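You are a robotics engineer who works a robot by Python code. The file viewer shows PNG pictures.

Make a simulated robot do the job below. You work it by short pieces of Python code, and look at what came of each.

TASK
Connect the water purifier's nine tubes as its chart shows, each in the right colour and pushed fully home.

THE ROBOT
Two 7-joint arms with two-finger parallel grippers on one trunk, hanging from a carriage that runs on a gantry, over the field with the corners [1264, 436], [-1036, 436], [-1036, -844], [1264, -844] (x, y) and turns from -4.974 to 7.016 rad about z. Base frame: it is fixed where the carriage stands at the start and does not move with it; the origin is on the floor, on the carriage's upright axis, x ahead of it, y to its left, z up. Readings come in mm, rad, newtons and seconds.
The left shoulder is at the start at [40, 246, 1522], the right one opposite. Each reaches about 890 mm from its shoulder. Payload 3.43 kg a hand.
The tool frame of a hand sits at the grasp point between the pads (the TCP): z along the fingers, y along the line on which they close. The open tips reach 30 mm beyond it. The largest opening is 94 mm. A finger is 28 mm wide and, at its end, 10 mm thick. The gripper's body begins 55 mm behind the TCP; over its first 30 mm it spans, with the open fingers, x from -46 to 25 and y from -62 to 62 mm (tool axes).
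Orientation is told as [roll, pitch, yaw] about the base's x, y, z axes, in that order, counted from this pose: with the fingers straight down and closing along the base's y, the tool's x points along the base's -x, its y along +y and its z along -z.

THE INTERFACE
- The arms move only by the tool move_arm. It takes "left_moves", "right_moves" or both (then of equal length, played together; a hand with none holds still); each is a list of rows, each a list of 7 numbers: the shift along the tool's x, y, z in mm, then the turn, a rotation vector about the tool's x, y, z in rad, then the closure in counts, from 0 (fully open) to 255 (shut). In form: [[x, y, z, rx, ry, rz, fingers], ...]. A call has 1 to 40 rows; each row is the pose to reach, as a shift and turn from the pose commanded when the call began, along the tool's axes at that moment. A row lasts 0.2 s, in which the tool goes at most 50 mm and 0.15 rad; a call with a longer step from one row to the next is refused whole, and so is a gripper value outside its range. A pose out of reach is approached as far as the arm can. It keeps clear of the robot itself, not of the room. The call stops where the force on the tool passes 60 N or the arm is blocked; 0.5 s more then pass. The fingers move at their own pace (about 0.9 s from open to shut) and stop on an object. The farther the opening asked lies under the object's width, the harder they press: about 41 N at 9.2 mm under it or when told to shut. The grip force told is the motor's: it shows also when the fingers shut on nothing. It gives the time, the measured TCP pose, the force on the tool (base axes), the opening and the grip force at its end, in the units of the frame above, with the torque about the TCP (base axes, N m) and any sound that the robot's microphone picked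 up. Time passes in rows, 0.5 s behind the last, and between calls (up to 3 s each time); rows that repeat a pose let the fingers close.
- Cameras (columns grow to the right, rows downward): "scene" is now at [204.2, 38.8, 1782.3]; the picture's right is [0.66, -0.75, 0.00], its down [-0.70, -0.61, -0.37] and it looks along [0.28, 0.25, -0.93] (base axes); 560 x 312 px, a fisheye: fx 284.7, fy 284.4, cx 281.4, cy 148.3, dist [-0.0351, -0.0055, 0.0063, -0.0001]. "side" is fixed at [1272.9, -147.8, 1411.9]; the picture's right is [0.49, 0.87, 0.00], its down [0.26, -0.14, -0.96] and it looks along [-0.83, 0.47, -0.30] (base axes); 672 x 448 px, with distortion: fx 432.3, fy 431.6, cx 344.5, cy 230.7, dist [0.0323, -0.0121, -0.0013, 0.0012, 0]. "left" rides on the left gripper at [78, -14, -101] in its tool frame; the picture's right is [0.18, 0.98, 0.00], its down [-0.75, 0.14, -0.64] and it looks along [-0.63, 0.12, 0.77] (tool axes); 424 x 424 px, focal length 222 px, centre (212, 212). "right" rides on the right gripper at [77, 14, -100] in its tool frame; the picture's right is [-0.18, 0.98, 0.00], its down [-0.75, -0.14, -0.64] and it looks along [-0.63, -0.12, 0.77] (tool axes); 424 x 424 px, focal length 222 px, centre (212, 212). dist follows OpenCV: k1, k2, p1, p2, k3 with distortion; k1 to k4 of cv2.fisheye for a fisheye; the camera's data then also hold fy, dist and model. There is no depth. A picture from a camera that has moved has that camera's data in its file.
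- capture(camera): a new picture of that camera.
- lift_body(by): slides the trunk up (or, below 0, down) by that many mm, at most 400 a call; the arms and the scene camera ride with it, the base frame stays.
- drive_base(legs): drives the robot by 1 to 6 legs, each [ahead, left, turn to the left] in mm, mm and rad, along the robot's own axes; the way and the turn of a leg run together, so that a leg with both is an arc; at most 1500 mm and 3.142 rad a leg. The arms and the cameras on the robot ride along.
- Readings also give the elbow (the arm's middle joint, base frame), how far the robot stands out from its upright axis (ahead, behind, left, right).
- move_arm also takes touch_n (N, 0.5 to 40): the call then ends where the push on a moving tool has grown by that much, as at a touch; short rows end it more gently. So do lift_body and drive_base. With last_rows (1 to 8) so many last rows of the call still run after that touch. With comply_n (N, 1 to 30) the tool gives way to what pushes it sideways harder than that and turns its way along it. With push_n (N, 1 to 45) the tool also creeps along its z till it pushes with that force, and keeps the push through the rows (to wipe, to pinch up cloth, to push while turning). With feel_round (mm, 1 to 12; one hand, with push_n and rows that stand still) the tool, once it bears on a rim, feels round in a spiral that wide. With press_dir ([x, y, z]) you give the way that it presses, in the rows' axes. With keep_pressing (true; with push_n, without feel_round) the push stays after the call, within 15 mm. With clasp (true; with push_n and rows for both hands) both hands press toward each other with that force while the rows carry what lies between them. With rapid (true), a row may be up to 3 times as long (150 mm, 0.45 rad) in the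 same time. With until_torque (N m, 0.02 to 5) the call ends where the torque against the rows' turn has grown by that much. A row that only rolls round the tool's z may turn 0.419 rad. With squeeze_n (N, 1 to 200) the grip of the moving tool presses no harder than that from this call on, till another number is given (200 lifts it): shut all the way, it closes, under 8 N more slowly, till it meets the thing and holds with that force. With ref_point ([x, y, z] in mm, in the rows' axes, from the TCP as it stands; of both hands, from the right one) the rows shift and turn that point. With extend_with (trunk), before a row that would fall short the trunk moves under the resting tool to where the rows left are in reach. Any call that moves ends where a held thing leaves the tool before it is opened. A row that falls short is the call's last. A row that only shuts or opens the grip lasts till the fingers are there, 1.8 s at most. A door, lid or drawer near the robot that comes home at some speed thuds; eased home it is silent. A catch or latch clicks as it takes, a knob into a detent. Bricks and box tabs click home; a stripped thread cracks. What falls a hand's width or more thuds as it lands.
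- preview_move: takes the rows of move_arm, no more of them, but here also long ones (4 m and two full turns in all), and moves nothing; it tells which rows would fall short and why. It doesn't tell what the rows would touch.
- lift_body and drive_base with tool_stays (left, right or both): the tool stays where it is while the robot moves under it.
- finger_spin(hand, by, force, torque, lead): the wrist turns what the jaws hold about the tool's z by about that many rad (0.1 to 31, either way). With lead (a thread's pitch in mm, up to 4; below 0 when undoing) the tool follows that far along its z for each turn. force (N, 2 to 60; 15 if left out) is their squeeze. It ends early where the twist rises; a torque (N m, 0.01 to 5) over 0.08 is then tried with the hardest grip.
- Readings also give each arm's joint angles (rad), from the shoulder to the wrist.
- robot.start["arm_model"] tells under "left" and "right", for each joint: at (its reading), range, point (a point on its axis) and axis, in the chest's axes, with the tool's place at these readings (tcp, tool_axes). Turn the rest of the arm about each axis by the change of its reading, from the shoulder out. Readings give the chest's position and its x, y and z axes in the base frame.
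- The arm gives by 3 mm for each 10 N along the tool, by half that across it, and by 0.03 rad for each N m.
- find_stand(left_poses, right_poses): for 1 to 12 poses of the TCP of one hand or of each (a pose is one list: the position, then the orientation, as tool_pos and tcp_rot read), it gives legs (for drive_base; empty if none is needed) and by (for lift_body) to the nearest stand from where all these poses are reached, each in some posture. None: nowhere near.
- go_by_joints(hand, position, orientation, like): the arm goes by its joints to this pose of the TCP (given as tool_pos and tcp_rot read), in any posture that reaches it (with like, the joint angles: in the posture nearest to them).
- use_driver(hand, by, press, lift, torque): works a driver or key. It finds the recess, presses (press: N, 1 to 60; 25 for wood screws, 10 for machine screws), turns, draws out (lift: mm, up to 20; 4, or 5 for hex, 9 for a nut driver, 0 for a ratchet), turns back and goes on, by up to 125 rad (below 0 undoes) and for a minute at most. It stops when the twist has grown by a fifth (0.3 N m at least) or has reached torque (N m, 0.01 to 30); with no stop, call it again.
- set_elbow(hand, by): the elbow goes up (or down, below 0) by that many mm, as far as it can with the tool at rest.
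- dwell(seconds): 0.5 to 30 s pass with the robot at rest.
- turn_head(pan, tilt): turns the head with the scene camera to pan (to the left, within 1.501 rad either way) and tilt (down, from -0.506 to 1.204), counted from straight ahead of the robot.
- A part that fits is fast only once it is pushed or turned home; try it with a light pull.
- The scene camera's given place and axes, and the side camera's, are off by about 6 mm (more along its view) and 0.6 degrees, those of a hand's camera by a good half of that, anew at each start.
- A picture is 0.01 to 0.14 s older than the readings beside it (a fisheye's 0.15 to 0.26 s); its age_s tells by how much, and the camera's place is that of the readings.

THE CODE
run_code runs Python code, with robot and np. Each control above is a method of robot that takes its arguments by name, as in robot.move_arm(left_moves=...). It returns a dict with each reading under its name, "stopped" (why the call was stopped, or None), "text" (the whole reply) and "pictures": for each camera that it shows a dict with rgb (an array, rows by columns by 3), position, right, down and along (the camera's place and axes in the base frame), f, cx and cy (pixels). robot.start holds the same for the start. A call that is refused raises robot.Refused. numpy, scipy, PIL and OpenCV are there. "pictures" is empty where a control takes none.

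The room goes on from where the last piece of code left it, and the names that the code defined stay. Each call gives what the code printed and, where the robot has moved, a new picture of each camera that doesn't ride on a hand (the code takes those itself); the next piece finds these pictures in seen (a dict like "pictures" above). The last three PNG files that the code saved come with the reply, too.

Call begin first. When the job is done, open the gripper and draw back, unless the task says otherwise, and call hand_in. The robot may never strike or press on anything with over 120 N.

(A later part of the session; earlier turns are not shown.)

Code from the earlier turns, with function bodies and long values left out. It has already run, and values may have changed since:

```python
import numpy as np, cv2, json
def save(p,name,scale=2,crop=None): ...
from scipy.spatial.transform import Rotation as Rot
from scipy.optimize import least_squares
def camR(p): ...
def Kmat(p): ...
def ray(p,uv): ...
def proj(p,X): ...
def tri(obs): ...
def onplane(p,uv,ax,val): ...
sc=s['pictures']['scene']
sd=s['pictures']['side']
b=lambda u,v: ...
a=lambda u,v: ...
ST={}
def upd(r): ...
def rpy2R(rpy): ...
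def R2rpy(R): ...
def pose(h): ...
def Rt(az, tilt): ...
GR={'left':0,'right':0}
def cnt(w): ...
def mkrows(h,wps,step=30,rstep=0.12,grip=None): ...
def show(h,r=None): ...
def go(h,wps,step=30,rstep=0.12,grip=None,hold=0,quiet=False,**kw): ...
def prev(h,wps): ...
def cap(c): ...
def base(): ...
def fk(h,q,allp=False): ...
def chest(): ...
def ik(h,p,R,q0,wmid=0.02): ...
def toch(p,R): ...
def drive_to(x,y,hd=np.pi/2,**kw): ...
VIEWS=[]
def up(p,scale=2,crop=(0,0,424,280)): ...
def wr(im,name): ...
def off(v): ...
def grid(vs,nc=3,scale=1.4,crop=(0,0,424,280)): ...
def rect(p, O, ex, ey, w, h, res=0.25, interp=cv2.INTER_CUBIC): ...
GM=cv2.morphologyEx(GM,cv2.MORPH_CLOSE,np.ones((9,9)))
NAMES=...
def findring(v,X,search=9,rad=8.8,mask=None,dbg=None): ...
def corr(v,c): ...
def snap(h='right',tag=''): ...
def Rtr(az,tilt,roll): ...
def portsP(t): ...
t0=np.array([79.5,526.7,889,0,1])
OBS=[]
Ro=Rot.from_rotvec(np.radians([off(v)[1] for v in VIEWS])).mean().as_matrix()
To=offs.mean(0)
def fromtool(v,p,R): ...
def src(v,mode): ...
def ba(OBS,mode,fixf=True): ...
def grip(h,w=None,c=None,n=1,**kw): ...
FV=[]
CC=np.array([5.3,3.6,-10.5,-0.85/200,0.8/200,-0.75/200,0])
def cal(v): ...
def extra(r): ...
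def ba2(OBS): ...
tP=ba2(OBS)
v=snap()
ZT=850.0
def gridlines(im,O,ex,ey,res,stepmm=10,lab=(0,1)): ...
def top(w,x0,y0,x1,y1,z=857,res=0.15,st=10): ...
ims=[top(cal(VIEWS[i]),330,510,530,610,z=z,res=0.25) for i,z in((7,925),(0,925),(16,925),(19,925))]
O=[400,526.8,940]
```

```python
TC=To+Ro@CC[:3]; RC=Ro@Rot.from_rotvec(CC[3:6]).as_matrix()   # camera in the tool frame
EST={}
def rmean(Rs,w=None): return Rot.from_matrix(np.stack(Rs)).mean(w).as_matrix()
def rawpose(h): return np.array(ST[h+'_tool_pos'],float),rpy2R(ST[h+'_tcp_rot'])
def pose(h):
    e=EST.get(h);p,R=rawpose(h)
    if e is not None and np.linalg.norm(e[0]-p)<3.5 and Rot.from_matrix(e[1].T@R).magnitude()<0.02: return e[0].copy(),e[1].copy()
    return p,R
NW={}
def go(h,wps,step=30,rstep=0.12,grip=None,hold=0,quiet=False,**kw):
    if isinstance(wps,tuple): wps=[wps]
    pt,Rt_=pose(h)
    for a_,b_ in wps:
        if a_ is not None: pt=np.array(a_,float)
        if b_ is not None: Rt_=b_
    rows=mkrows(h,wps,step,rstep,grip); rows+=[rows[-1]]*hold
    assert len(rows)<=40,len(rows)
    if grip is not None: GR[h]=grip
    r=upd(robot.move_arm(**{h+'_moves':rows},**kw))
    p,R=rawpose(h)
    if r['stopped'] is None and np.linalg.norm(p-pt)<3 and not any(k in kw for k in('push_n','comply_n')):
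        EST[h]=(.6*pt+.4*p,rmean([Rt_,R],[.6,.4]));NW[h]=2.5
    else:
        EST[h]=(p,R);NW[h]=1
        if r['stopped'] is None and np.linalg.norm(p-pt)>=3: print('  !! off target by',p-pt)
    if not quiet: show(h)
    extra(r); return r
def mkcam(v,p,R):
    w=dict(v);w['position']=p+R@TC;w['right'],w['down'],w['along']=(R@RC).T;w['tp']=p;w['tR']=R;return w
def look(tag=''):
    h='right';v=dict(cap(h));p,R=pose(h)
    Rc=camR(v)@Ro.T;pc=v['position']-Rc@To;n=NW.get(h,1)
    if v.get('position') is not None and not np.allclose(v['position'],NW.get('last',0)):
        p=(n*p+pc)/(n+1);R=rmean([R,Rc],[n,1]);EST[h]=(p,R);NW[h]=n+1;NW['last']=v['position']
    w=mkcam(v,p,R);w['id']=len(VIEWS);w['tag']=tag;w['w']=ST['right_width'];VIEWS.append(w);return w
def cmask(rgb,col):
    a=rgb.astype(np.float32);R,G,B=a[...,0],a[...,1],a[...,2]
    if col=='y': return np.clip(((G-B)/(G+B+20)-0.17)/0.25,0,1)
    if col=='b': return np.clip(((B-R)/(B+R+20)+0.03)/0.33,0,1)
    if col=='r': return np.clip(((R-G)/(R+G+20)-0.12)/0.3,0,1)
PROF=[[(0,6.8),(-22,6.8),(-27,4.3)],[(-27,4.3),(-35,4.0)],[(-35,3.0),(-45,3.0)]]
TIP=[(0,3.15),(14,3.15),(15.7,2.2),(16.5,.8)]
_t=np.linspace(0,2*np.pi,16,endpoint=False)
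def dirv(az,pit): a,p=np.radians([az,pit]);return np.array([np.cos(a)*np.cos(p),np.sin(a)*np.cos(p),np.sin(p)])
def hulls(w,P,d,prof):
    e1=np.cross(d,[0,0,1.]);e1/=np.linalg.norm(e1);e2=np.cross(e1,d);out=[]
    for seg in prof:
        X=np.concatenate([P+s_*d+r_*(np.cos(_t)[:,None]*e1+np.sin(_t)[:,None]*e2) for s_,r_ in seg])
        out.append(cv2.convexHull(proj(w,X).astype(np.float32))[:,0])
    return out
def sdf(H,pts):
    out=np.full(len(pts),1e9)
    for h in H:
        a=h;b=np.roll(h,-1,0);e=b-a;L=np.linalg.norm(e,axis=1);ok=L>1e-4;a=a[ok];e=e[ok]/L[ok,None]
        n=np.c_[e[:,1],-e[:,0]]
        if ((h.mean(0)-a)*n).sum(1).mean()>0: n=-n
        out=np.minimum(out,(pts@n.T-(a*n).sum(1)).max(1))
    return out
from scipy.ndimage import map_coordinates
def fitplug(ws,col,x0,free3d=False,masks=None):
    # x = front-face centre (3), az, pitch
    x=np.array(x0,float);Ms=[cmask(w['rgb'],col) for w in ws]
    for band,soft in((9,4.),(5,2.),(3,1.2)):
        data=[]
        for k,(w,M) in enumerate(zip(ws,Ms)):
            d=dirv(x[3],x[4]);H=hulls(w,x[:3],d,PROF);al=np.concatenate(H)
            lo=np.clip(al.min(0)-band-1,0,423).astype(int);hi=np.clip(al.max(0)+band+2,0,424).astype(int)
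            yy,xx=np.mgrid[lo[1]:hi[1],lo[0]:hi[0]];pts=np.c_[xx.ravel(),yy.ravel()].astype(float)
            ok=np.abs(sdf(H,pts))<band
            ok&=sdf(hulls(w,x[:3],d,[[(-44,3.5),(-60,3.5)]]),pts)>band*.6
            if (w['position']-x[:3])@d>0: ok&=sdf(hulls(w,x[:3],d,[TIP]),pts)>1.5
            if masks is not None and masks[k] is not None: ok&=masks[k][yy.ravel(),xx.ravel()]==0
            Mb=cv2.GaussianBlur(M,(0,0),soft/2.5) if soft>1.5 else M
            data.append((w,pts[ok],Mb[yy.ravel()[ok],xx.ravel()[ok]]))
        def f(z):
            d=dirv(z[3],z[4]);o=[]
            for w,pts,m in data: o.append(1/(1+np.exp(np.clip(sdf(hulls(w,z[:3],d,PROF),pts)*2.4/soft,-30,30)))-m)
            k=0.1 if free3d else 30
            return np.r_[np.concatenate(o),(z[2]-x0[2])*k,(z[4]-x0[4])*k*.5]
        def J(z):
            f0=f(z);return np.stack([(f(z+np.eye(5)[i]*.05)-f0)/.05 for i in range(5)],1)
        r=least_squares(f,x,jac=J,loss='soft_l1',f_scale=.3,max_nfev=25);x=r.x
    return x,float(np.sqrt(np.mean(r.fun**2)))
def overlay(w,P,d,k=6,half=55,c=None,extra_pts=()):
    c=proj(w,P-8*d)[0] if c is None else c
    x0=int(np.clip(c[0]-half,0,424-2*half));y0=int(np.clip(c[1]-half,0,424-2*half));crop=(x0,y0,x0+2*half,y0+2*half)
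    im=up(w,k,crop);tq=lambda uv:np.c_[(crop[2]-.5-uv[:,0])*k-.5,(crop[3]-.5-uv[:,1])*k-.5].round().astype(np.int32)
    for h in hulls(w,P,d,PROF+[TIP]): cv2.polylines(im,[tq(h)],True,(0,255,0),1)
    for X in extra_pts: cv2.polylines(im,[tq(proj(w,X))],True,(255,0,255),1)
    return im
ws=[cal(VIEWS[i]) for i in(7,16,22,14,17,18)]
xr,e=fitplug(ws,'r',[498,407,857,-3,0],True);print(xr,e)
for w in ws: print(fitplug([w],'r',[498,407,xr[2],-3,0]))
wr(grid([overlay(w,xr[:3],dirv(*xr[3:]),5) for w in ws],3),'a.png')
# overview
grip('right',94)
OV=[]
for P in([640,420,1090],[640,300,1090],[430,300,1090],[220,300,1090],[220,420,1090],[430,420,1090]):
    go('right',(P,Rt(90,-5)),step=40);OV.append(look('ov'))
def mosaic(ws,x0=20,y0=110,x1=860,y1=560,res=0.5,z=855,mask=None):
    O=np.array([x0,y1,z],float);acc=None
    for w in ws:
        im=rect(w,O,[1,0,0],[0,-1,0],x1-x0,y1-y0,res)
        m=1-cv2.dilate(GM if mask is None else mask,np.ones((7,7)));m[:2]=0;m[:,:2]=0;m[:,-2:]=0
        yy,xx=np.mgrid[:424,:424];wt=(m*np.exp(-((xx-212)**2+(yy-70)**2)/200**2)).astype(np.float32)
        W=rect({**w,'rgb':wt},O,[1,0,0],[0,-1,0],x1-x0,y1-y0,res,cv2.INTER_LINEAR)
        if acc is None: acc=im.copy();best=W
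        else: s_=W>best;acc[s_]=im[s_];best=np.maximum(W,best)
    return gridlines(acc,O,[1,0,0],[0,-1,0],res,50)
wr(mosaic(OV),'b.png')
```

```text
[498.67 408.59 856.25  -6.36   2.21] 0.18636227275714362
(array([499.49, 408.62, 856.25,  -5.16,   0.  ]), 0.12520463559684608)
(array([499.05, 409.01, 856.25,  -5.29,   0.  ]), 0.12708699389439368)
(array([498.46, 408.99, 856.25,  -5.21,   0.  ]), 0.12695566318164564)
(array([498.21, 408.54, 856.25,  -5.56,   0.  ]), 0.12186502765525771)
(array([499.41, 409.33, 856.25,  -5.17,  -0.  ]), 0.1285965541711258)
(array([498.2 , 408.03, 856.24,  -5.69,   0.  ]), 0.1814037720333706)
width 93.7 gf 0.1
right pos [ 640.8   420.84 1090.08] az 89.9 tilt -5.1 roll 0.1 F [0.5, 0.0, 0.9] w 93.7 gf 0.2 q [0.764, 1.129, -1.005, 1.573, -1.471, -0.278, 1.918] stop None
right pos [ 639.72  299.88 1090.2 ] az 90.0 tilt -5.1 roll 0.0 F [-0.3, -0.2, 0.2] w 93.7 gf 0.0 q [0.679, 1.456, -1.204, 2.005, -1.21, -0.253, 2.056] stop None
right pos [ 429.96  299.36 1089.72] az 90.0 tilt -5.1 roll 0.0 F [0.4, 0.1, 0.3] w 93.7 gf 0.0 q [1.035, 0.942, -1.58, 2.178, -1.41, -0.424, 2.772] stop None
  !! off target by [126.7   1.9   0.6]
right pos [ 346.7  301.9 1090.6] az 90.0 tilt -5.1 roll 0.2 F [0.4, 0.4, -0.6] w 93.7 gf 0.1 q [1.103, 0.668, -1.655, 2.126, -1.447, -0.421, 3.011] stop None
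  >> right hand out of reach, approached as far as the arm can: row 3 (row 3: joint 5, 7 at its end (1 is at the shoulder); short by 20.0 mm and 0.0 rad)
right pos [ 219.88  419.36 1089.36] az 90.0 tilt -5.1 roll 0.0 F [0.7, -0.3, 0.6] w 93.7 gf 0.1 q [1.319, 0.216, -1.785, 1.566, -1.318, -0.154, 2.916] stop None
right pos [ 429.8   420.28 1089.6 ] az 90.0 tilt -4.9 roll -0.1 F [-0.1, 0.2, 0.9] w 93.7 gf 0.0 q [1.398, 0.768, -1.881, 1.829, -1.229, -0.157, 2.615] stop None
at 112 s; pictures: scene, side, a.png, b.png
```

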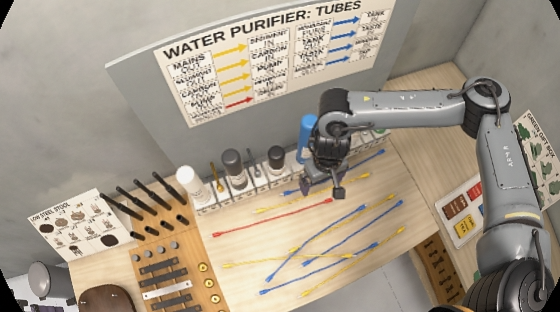

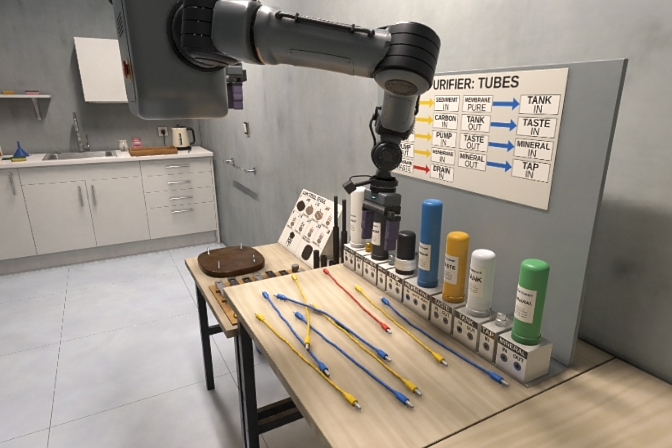

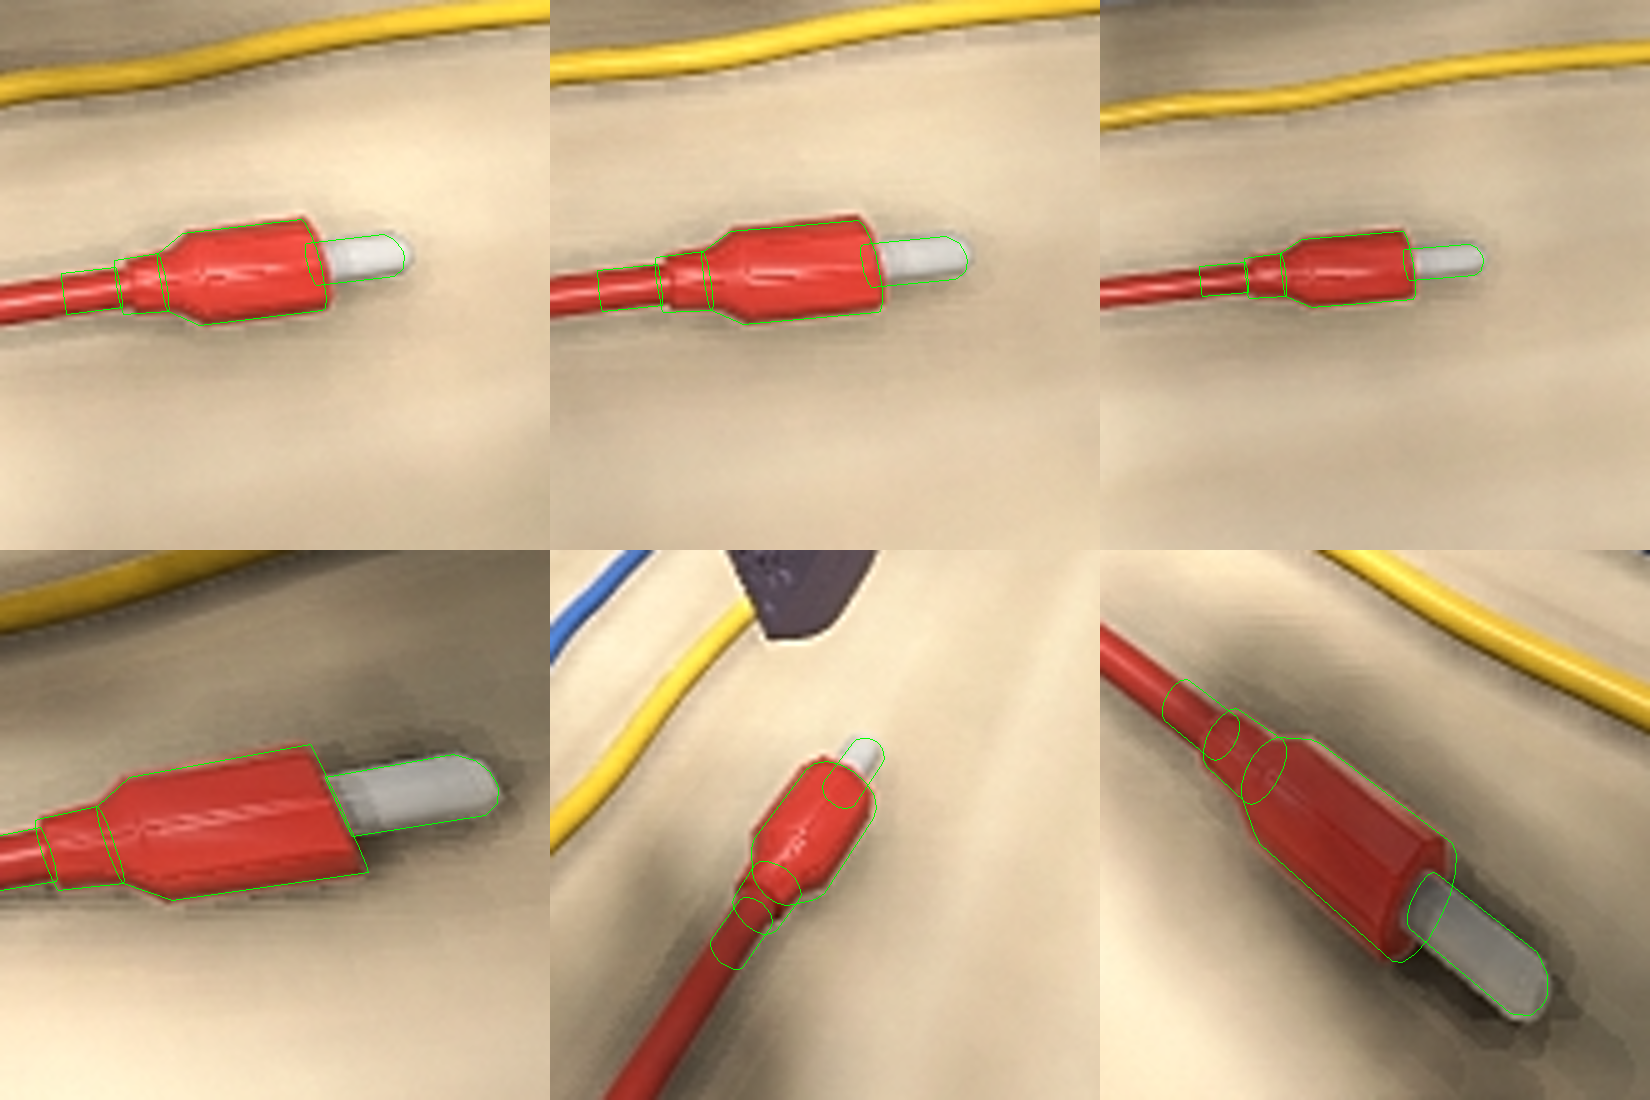

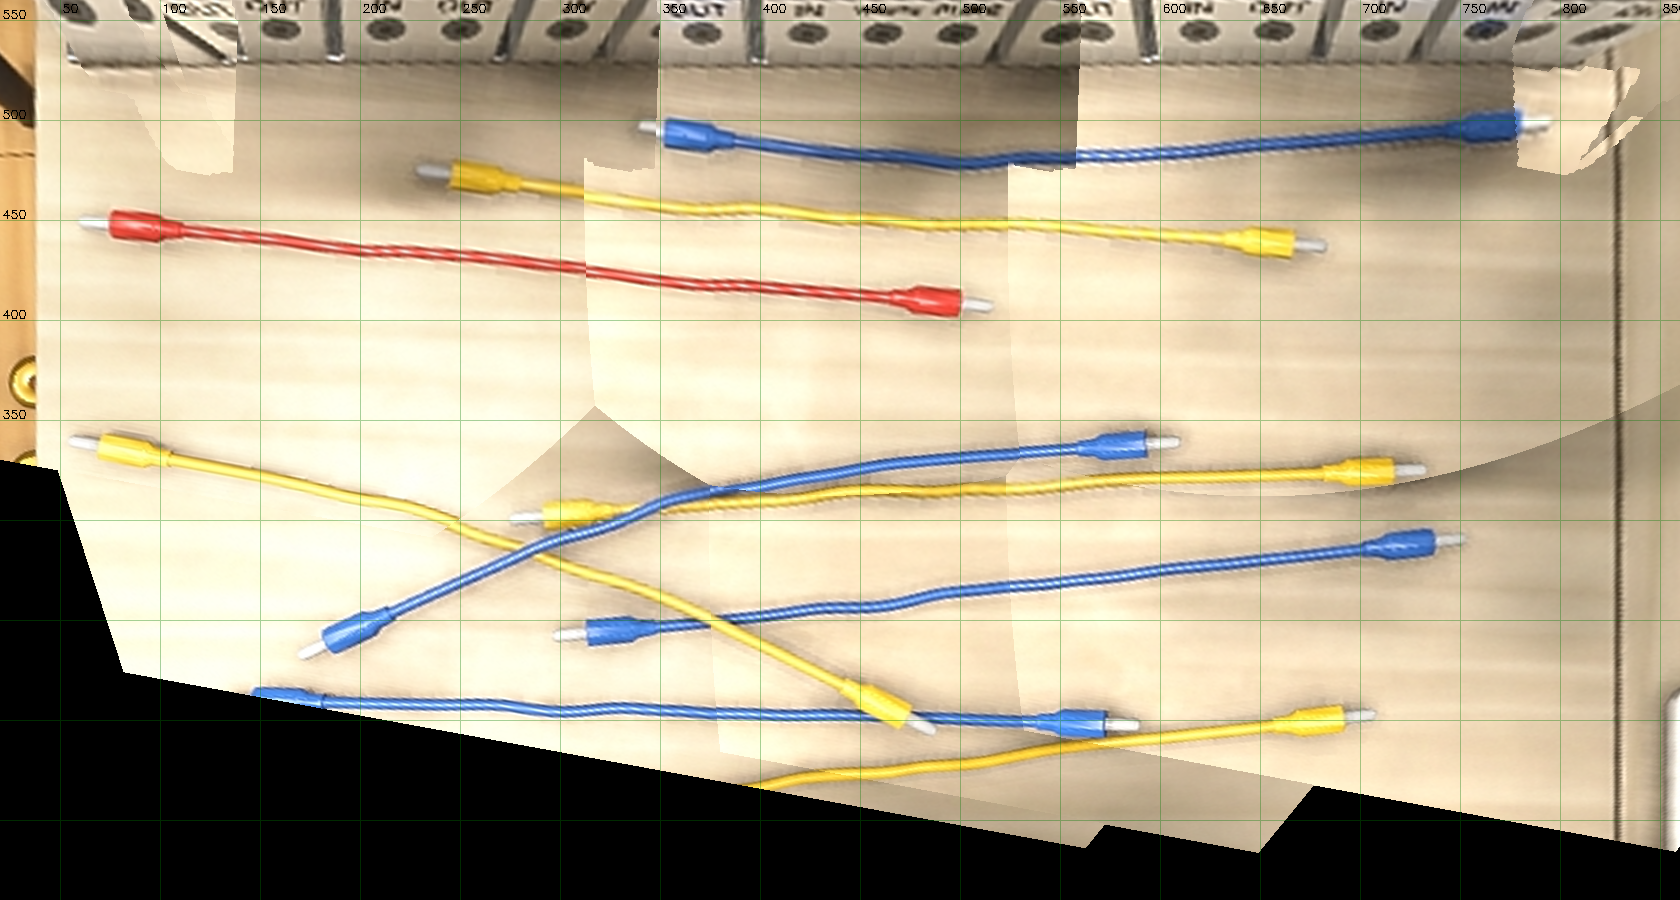

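```python
wt=mkcam(VIEWS[-1],np.zeros(3),np.eye(3))
for uv in[(130,512),(645,450)]: print(onplane(wt,np.array(uv)/2,2,-55))
for uv in[(68,607),(716,578)]: print(onplane(wt,np.array(uv)/2,0,14),onplane(wt,np.array(uv)/2,0,20))
print('rod top',tri([(sc,b(222,655)),(sd,a(57,600))]),tri([(sc,b(222,655)),(sd,a(23,586))]))
def posture(P,R,q0=None):
    q0=np.array([0.0,0.2,-0.2,1.7,0,-1.1,0]) if q0 is None else q0
    q,e,m=ik('right',*toch(P,R),q0,0.01);print('ik',q,'err %.3f margin %.2f'%(e,m));return q
def gj(P,R,q=None):
    q=posture(P,R) if q is None else q
    r=upd(robot.go_by_joints(hand='right',position=list(map(float,P)),orientation=R2rpy(R).tolist(),like=list(map(float,q))));EST['right']=rawpose('right');NW['right']=1;show('right');extra(r);return r
go('right',([446,330,1050],Rt(90,10)))
r=upd(robot.set_elbow(hand='right',by=-300));show('right');extra(r);print(ST['right_elbow'],ST['chest position'])
v10=cal(VIEWS[10]);v11=cal(VIEWS[11]);v9=cal(VIEWS[9])
g=lambda u,v,k=2:(423.5-(u+.5)/k,279.5-(v+.5)/k)
print('sleeve top',tri([(v10,g(1006-848,905-560)),(v11,g(180,1327-1120))]))
```

```text
[ 21.7  -47.25 -55.  ]
[ 21.01  48.62 -55.  ]
[ 14.   -56.8  -69.34] [ 20.   -49.6  -73.07]
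[ 14.    52.   -75.14] [ 20.    49.13 -78.34]
rod top (array([  -6.29,  590.06, 1084.87]), [25.8, 25.8]) (array([  -0.15,  560.88, 1107.  ]), [34.2, 34.2])
right pos [ 446.4   330.16 1050.2 ] az 90.0 tilt 9.9 roll -0.0 F [-1.0, 0.1, 1.1] w 93.7 gf 0.1 q [1.222, 0.99, -1.977, 2.168, -0.958, -0.688, 2.585] stop None
right pos [ 446.4   330.16 1050.2 ] az 90.0 tilt 9.9 roll -0.0 F [-0.6, 0.3, -0.4] w 93.7 gf 0.1 q [0.195, 0.874, -0.688, 2.114, -1.447, -0.911, 2.311] stop None
  >> right hand out of reach, approached as far as the arm can: row 1
[693.4, 122.4, 1298.1] [196.5, 15.6, 1523.4]
sleeve top (array([ 16.46, 487.15, 872.95]), [3.5, 3.5])
at 116 s; pictures: scene, side
```

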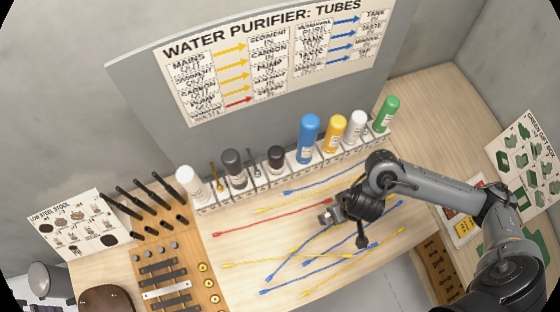

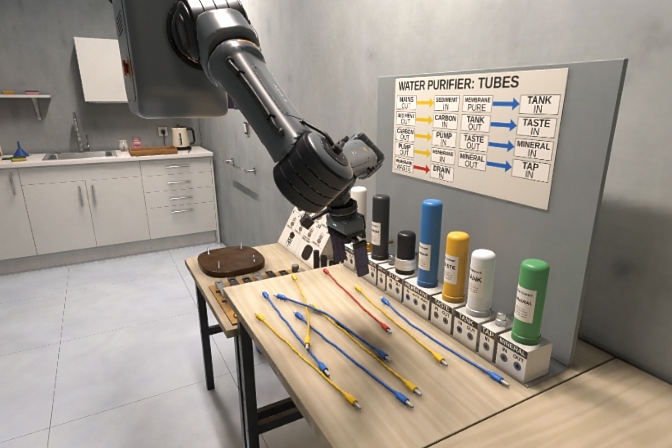

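```python
TILT=18.
FWD=14*np.cos(np.radians(TILT))+30*np.sin(np.radians(TILT)); DN=14*np.sin(np.radians(TILT))+30*np.cos(np.radians(TILT)); ZP=856.1
def gpose(x,margin=2.5,clear=0.7):
    d=dirv(x[3],0);P=np.array(x[:3],float)-d*(FWD+margin);P[2]=ZT+DN+clear;return P,Rt(x[3],TILT)
def azpath(P,az0,az1,tilt=TILT):
    p0=pose('right')[0];n=max(1,int(np.ceil(abs(az1-az0)/25)))
    return [(p0+(np.array(P)-p0)*i/n,Rt(az0+(az1-az0)*i/n,tilt)) for i in range(1,n+1)]
def curaz():
    R=pose('right')[1];a=np.degrees(np.arctan2(-R[0,1],R[1,1]));return (a+90)%360-90
def mv(P,az,tilt=TILT,**kw): return go('right',azpath(P,curaz(),az,tilt),**kw)
_drive_to=drive_to
def drive_to(x,y,hd=np.pi/2,**kw):
    r=_drive_to(x,y,hd,**kw);EST['right']=rawpose('right');NW['right']=1;return r
gj([446,330,1000],Rt(90,18))
drive_to(0,40)
x0=np.array([246,473,ZP,172,0.])
P,R=gpose(x0)
mv(P+[10,-20,60],150)
v1=look()
mv(P+[0,0,40],172)
v2=look()
x1,e=fitplug([v1,v2],'y',x0,True,[GM,GM]);print(x1,e)
x2,e=fitplug([v2],'y',x0,False,[GM]);print(x2,e)
wr(np.vstack([grid([v1,v2],2,1.5),cv2.resize(np.hstack([overlay(v,x2[:3],dirv(*x2[3:])) for v in(v1,v2)]),(1272,636))]),'a.png')
```

```text
ik [-0.28  0.73 -0.39  2.07 -0.73 -1.09  1.43] err 0.000 margin 0.45
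right pos [445.5 329.6 999.1] az 90.1 tilt 17.8 roll 0.0 F [-0.8, 0.0, -0.3] w 93.7 gf 0.0 q [-0.274, 0.738, -0.394, 2.068, -0.724, -1.091, 1.433] stop None
base [ 4.8  40.3   1.56] None
right pos [280.46 449.55 943.49] az 149.9 tilt 18.1 roll 0.0 F [-0.9, 0.9, 0.3] w 93.7 gf 0.1 q [0.194, 0.763, -0.606, 1.511, -0.969, -0.503, 0.518] stop None
  !! off target by [ 5.66 -4.51  2.04]
right pos [276.5 465.  925.6] az 171.9 tilt 18.2 roll -0.8 F [2.4, -7.3, 3.6] w 93.2 gf 0.0 q [0.36, 0.702, -0.735, 1.304, -1.045, -0.4, 0.141] stop None
[240.89 472.87 853.   171.9   -1.93] 0.10898778329380471
[243.46 472.   856.1  172.27  -0.  ] 0.12125841082272523
at 123 s; pictures: scene, side, a.png
```

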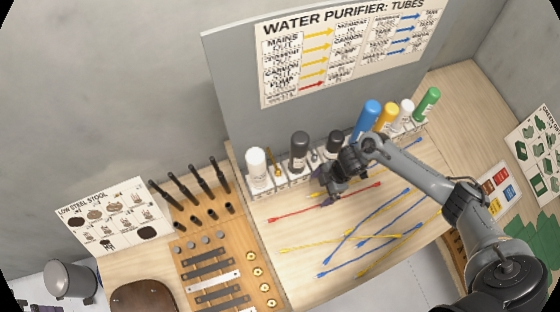

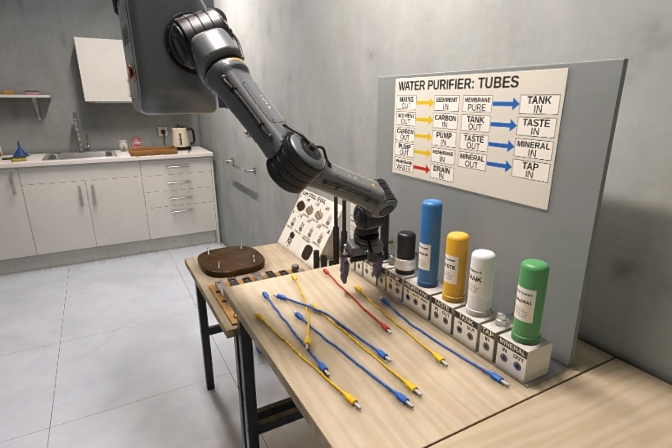

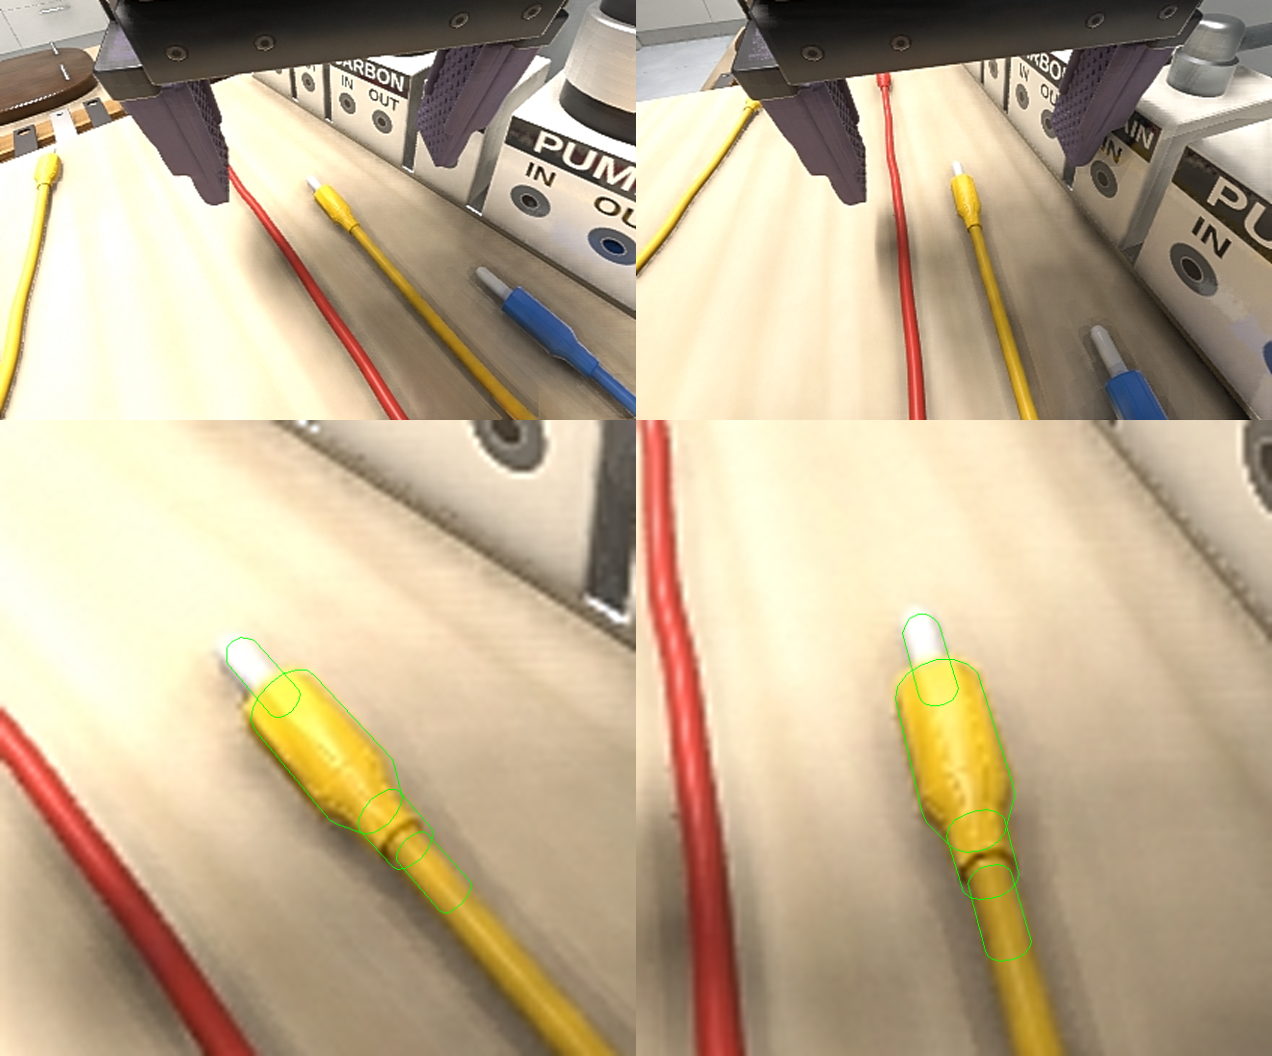

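```python
p,R=pose('right')
go('right',(p+[0,-15,3],R),step=5)
grip('right',30)
P,R=gpose(x2)
mv(P+[0,0,40],172)
v3=look()
# gripper mask for a given opening
def gmask(wd):
    w=mkcam(VIEWS[-1],np.zeros(3),np.eye(3));m=np.zeros((424,424),np.uint8)
    for sy in(-1,1):
        for (xa,z0,z1,th) in((14.5,0,30.5,10.5),(15.5,-55,14,19),(17,-55,5,10)):
            X=np.array([[sx*xa,sy*(wd/2-.4+t),z] for sx in(-1,1) for t in(0,th) for z in(z0,z1)])
            cv2.fillConvexPoly(m,cv2.convexHull(proj(w,X).round().astype(np.int32)),1)
    yy,xx=np.mgrid[:424,:424];m[yy>244-(xx-135)*0.123]=1
    return m
x3,e=fitplug([v3],'y',x2,False,[gmask(30)]);print(x3,e)
im=v3['rgb'].copy();im[gmask(30)>0]//=2
wr(np.hstack([up({'rgb':im},2.5,(0,0,424,264)),overlay(v3,x3[:3],dirv(*x3[3:]))]),'a.png')
```

```text
!! off target by [-3.64  3.7  -0.57]
right pos [272.9 454.4 927.1] az 172.3 tilt 18.0 roll -0.1 F [0.8, 0.2, -0.1] w 94.0 gf 0.1 q [0.342, 0.714, -0.733, 1.34, -1.059, -0.407, 0.168] stop None
width 29.6 gf 0.2
right pos [268.19 468.06 923.01] az 171.9 tilt 18.0 roll -0.0 F [0.4, 0.4, -0.4] w 29.6 gf 0.1 q [0.38, 0.677, -0.744, 1.276, -1.061, -0.408, 0.152] stop None
[243.57 471.28 856.1  172.18  -0.  ] 0.11645564748627367
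at 127 s; pictures: scene, side, a.png
```

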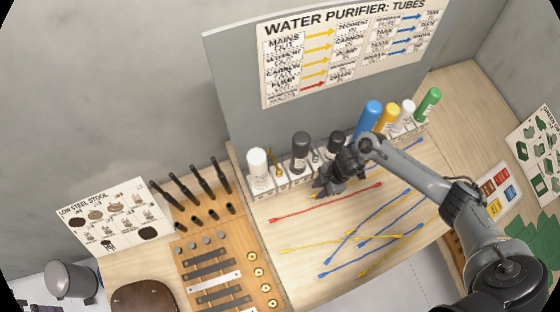

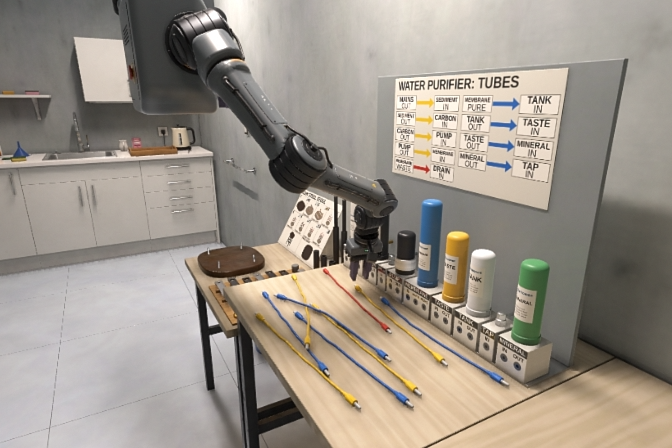

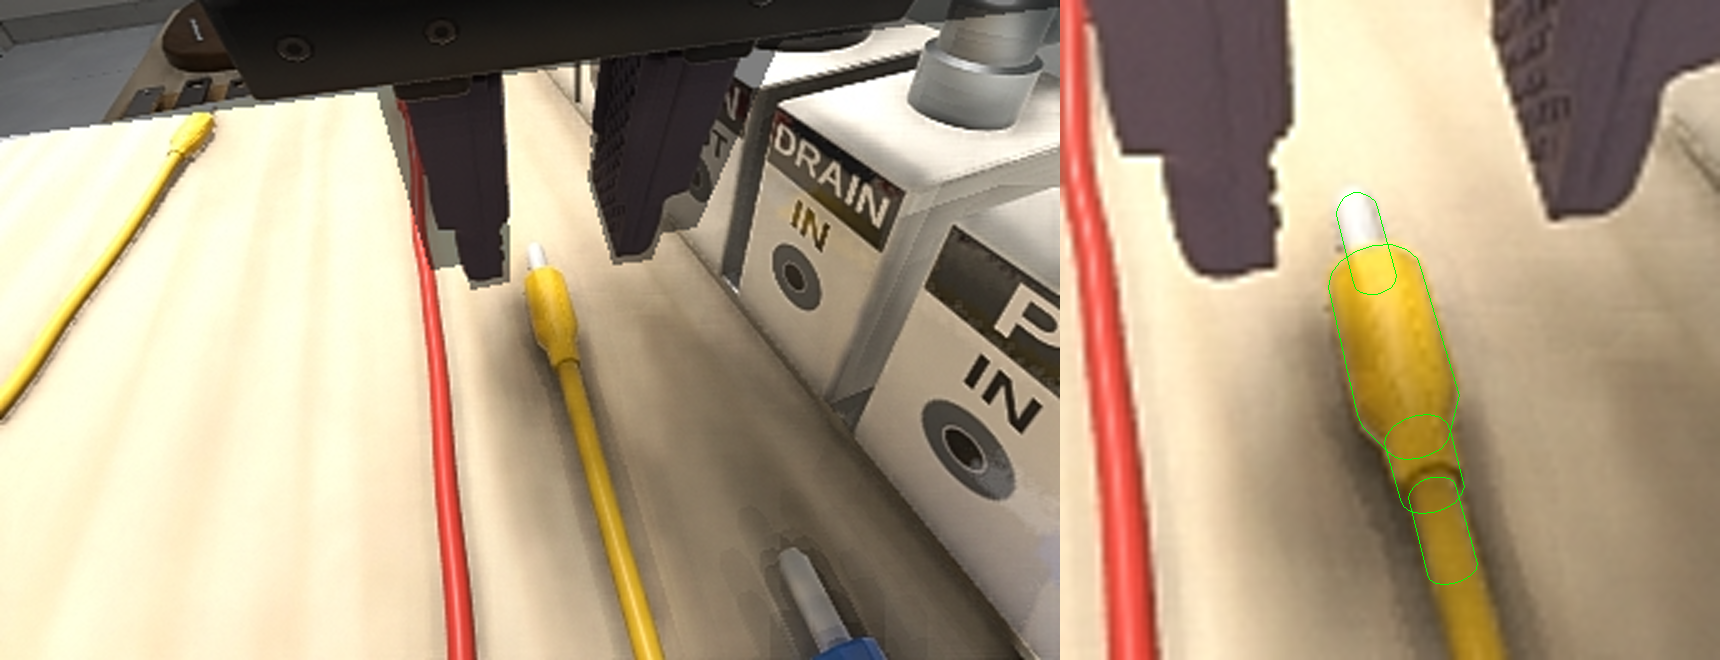

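```python
def rel(dp,**kw):
    p,R=pose('right');return go('right',(p+np.array(dp,float),R),**kw)
P,R=gpose(x3)
go('right',(P+[0,0,7],R),step=12)
v4=look()
x4,e=fitplug([v4],'y',x3,False,[gmask(30)]);print(x4,e)
P,R=gpose(x4)
go('right',[(P+[0,0,4],R),(P+[0,0,-3],R)],step=1.5,touch_n=2.5)
v5=look();x5,e=fitplug([v5],'y',x4,False,[gmask(30)]);print(x5,e, v5['tp'])
wr(np.hstack([overlay(v4,x4[:3],dirv(*x4[3:])),overlay(v5,x5[:3],dirv(*x5[3:]))]),'a.png')
```

```text
right pos [268.3  467.64 890.61] az 172.2 tilt 18.0 roll -0.0 F [0.0, 0.2, -0.3] w 29.6 gf 0.0 q [0.389, 0.63, -0.778, 1.15, -0.99, -0.377, 0.054] stop None
[243.21 471.25 856.1  172.16  -0.  ] 0.14794062249665504
right pos [267.6 466.9 882.8] az 172.1 tilt 18.0 roll 0.0 F [-0.1, -0.2, 0.6] w 29.7 gf 0.6 q [0.393, 0.616, -0.787, 1.117, -0.972, -0.37, 0.033] stop stopped in row 8 (right hand): the force on the tool changed by as much as was asked; the commanded pose now lies on the row's line, as far along as the tool got
  >> stopped in row 8 (right hand): the force on the tool changed by as much as was asked; the commanded pose now lies on the row's line, as far along as the tool got
[242.79 470.82 856.1  172.38  -0.  ] 0.15175727221778962 [267.56 467.38 882.86]
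at 130 s; pictures: scene, side, a.png
```

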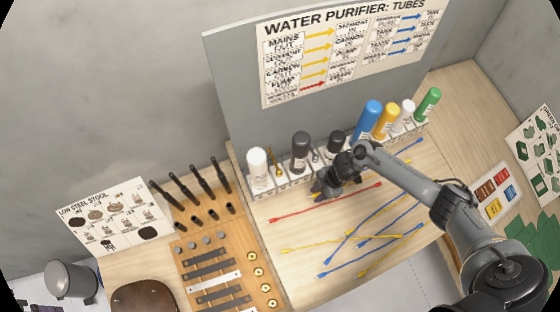

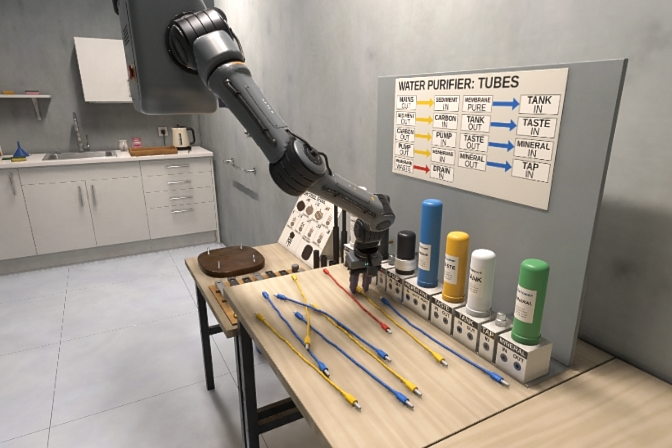

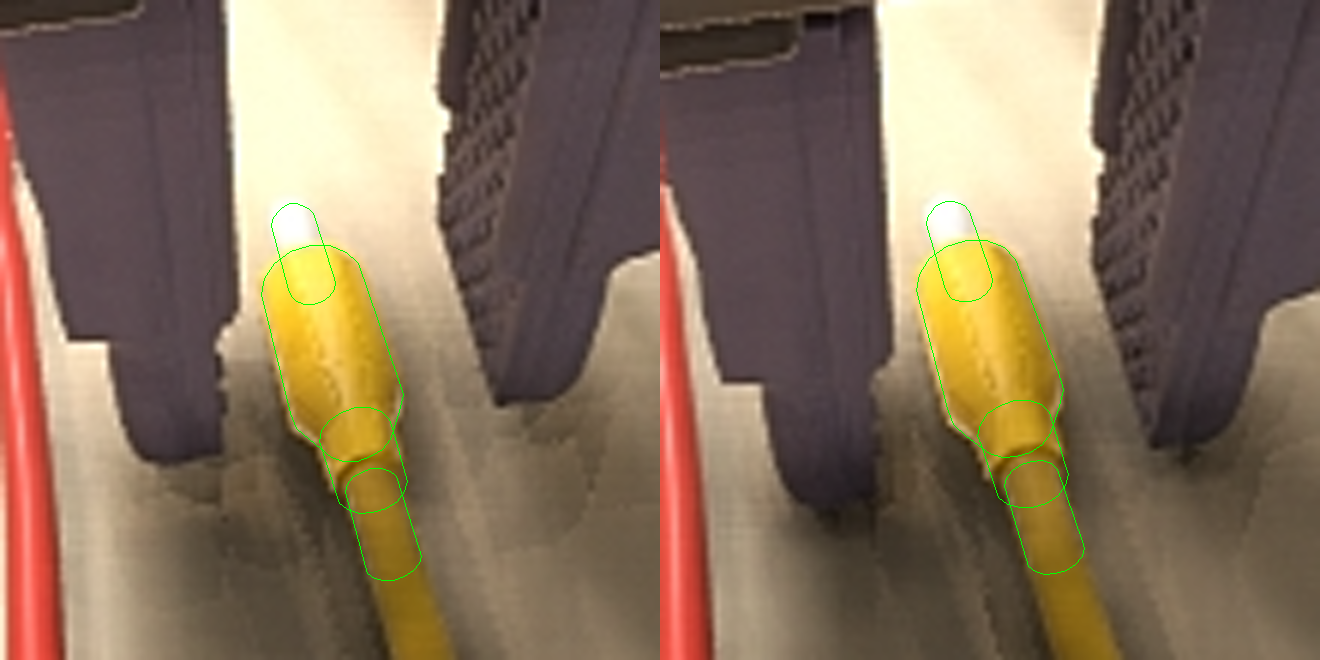

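```python
rel([0,0,0.4],quiet=True)
p,R=pose('right')
HP=R.T@(x5[:3]-v5['tp']-[0,0,0.4]);HP[1]=0;HD=np.array([-np.cos(np.radians(TILT)),0,np.sin(np.radians(TILT))]);print(HP,HD)
grip('right',c=255)
v6=look()
rel([0,-10,45],step=10)
v7=look()
def held(v): return v['tp']+v['tR']@HP,v['tR']@HD
wr(np.hstack([overlay(v,*held(v)) for v in(v6,v7)]),'a.png');wr(up(v7,2),'b.png')
```

```text
[-15.44   0.    33.54] [-0.95  0.    0.31]
width 12.2 gf 41.1
right pos [268.73 457.14 928.  ] az 172.1 tilt 17.9 roll -0.0 F [0.2, -1.1, -0.7] w 12.2 gf 41.0 q [0.351, 0.707, -0.735, 1.339, -1.066, -0.412, 0.175] stop None
at 133 s; pictures: scene, side, a.png, b.png
```

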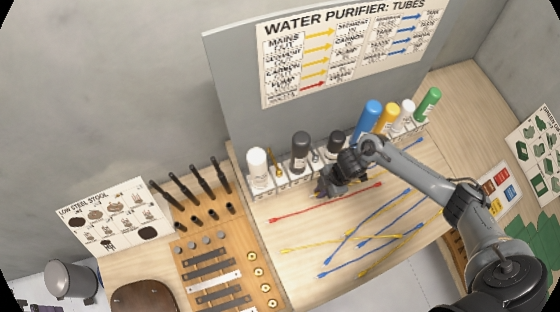

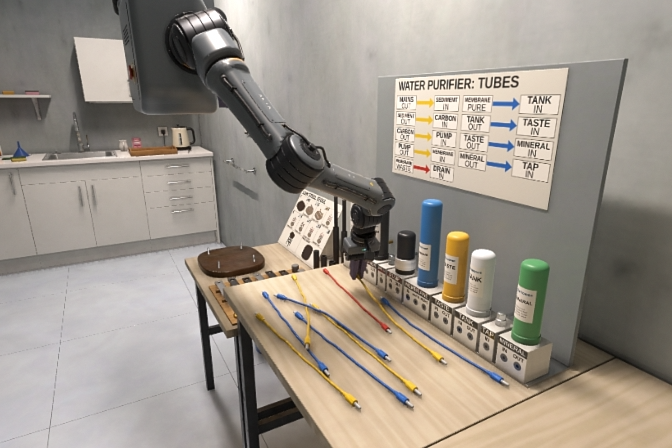

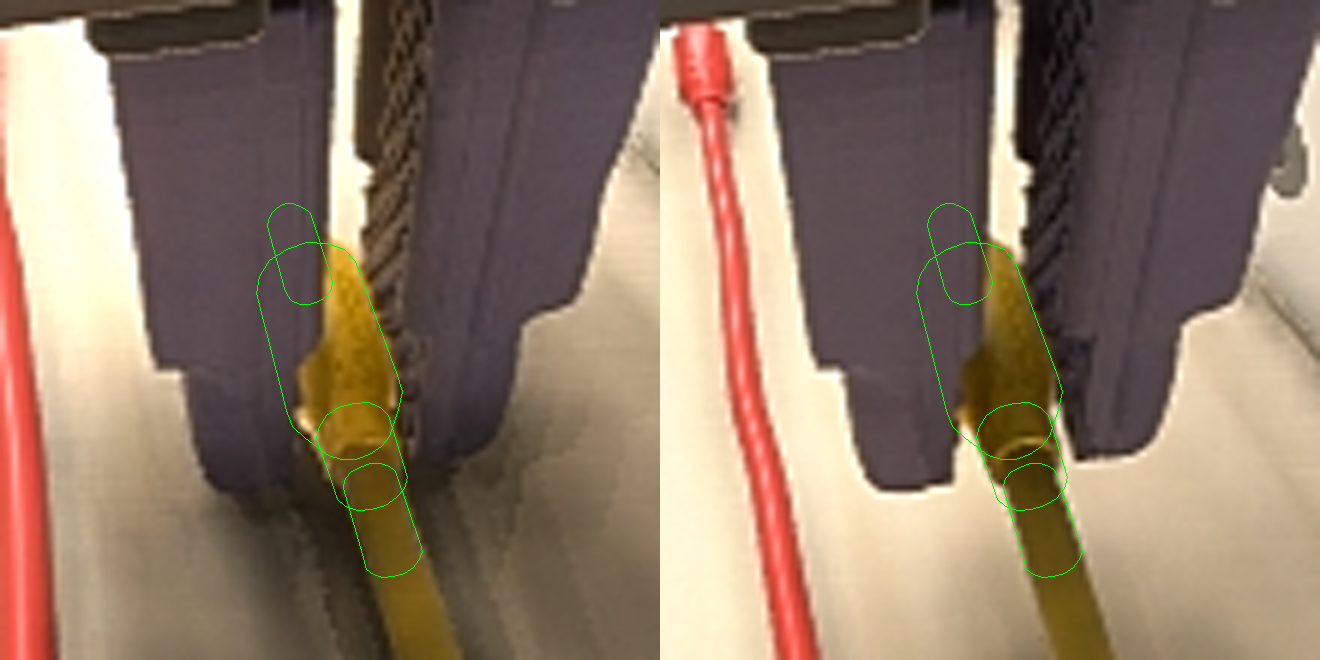

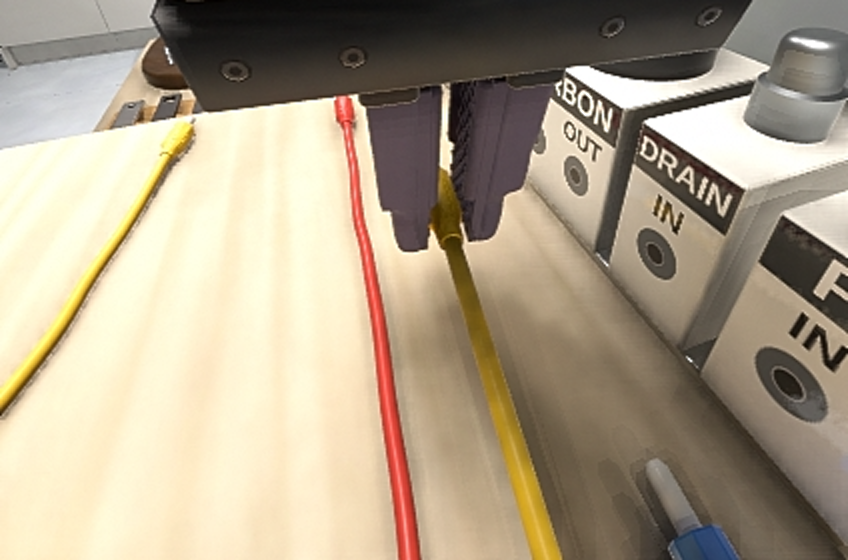

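```python
def tcp_for(X,az,tilt=TILT): R=Rt(az,tilt);return np.array(X,float)-R@HP,R
def carry(wps,**kw):
    # wps: list of (plug front-face position, az)
    out=[];p,R=pose('right');Xc=p+R@HP;ac=curaz()
    for X,az in wps:
        X=np.array(X,float);n=max(1,int(np.ceil(abs(az-ac)/12)))
        for i in range(1,n+1): out.append(tcp_for(Xc+(X-Xc)*i/n,ac+(az-ac)*i/n))
        Xc,ac=X,az
    return go('right',out,**kw)
def scene(): return cap('scene')
upd(robot.turn_head(pan=-0.5,tilt=1.2))
carry([([170,460,915],150)],step=20)
s1=cap('side');c1=scene()
carry([([100,470,905],115)],step=20)
s2=cap('side');c2=scene()
def sidecrop(p,k=3): return cv2.resize(p['rgb'][230:430,230:560],None,fx=k,fy=k,interpolation=cv2.INTER_CUBIC)
wr(np.vstack([sidecrop(s1),sidecrop(s2)]),'a.png')
wr(np.vstack([top(c,0,120,860,560,855,0.8,100) for c in(c1,c2)]),'b.png')
```

```text
right pos [191.25 447.53 942.2 ] az 150.0 tilt 17.9 roll 0.0 F [0.0, -0.1, 0.0] w 12.2 gf 41.2 q [0.23, 0.618, -0.688, 1.55, -0.96, -0.67, 0.597] stop None
right pos [110.47 446.58 932.56] az 115.1 tilt 18.0 roll -0.0 F [-0.2, 0.6, -0.4] w 12.2 gf 41.4 q [0.133, 0.414, -0.726, 1.587, -0.574, -1.019, 0.902] stop None
at 138 s; pictures: scene, side, a.png, b.png
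```

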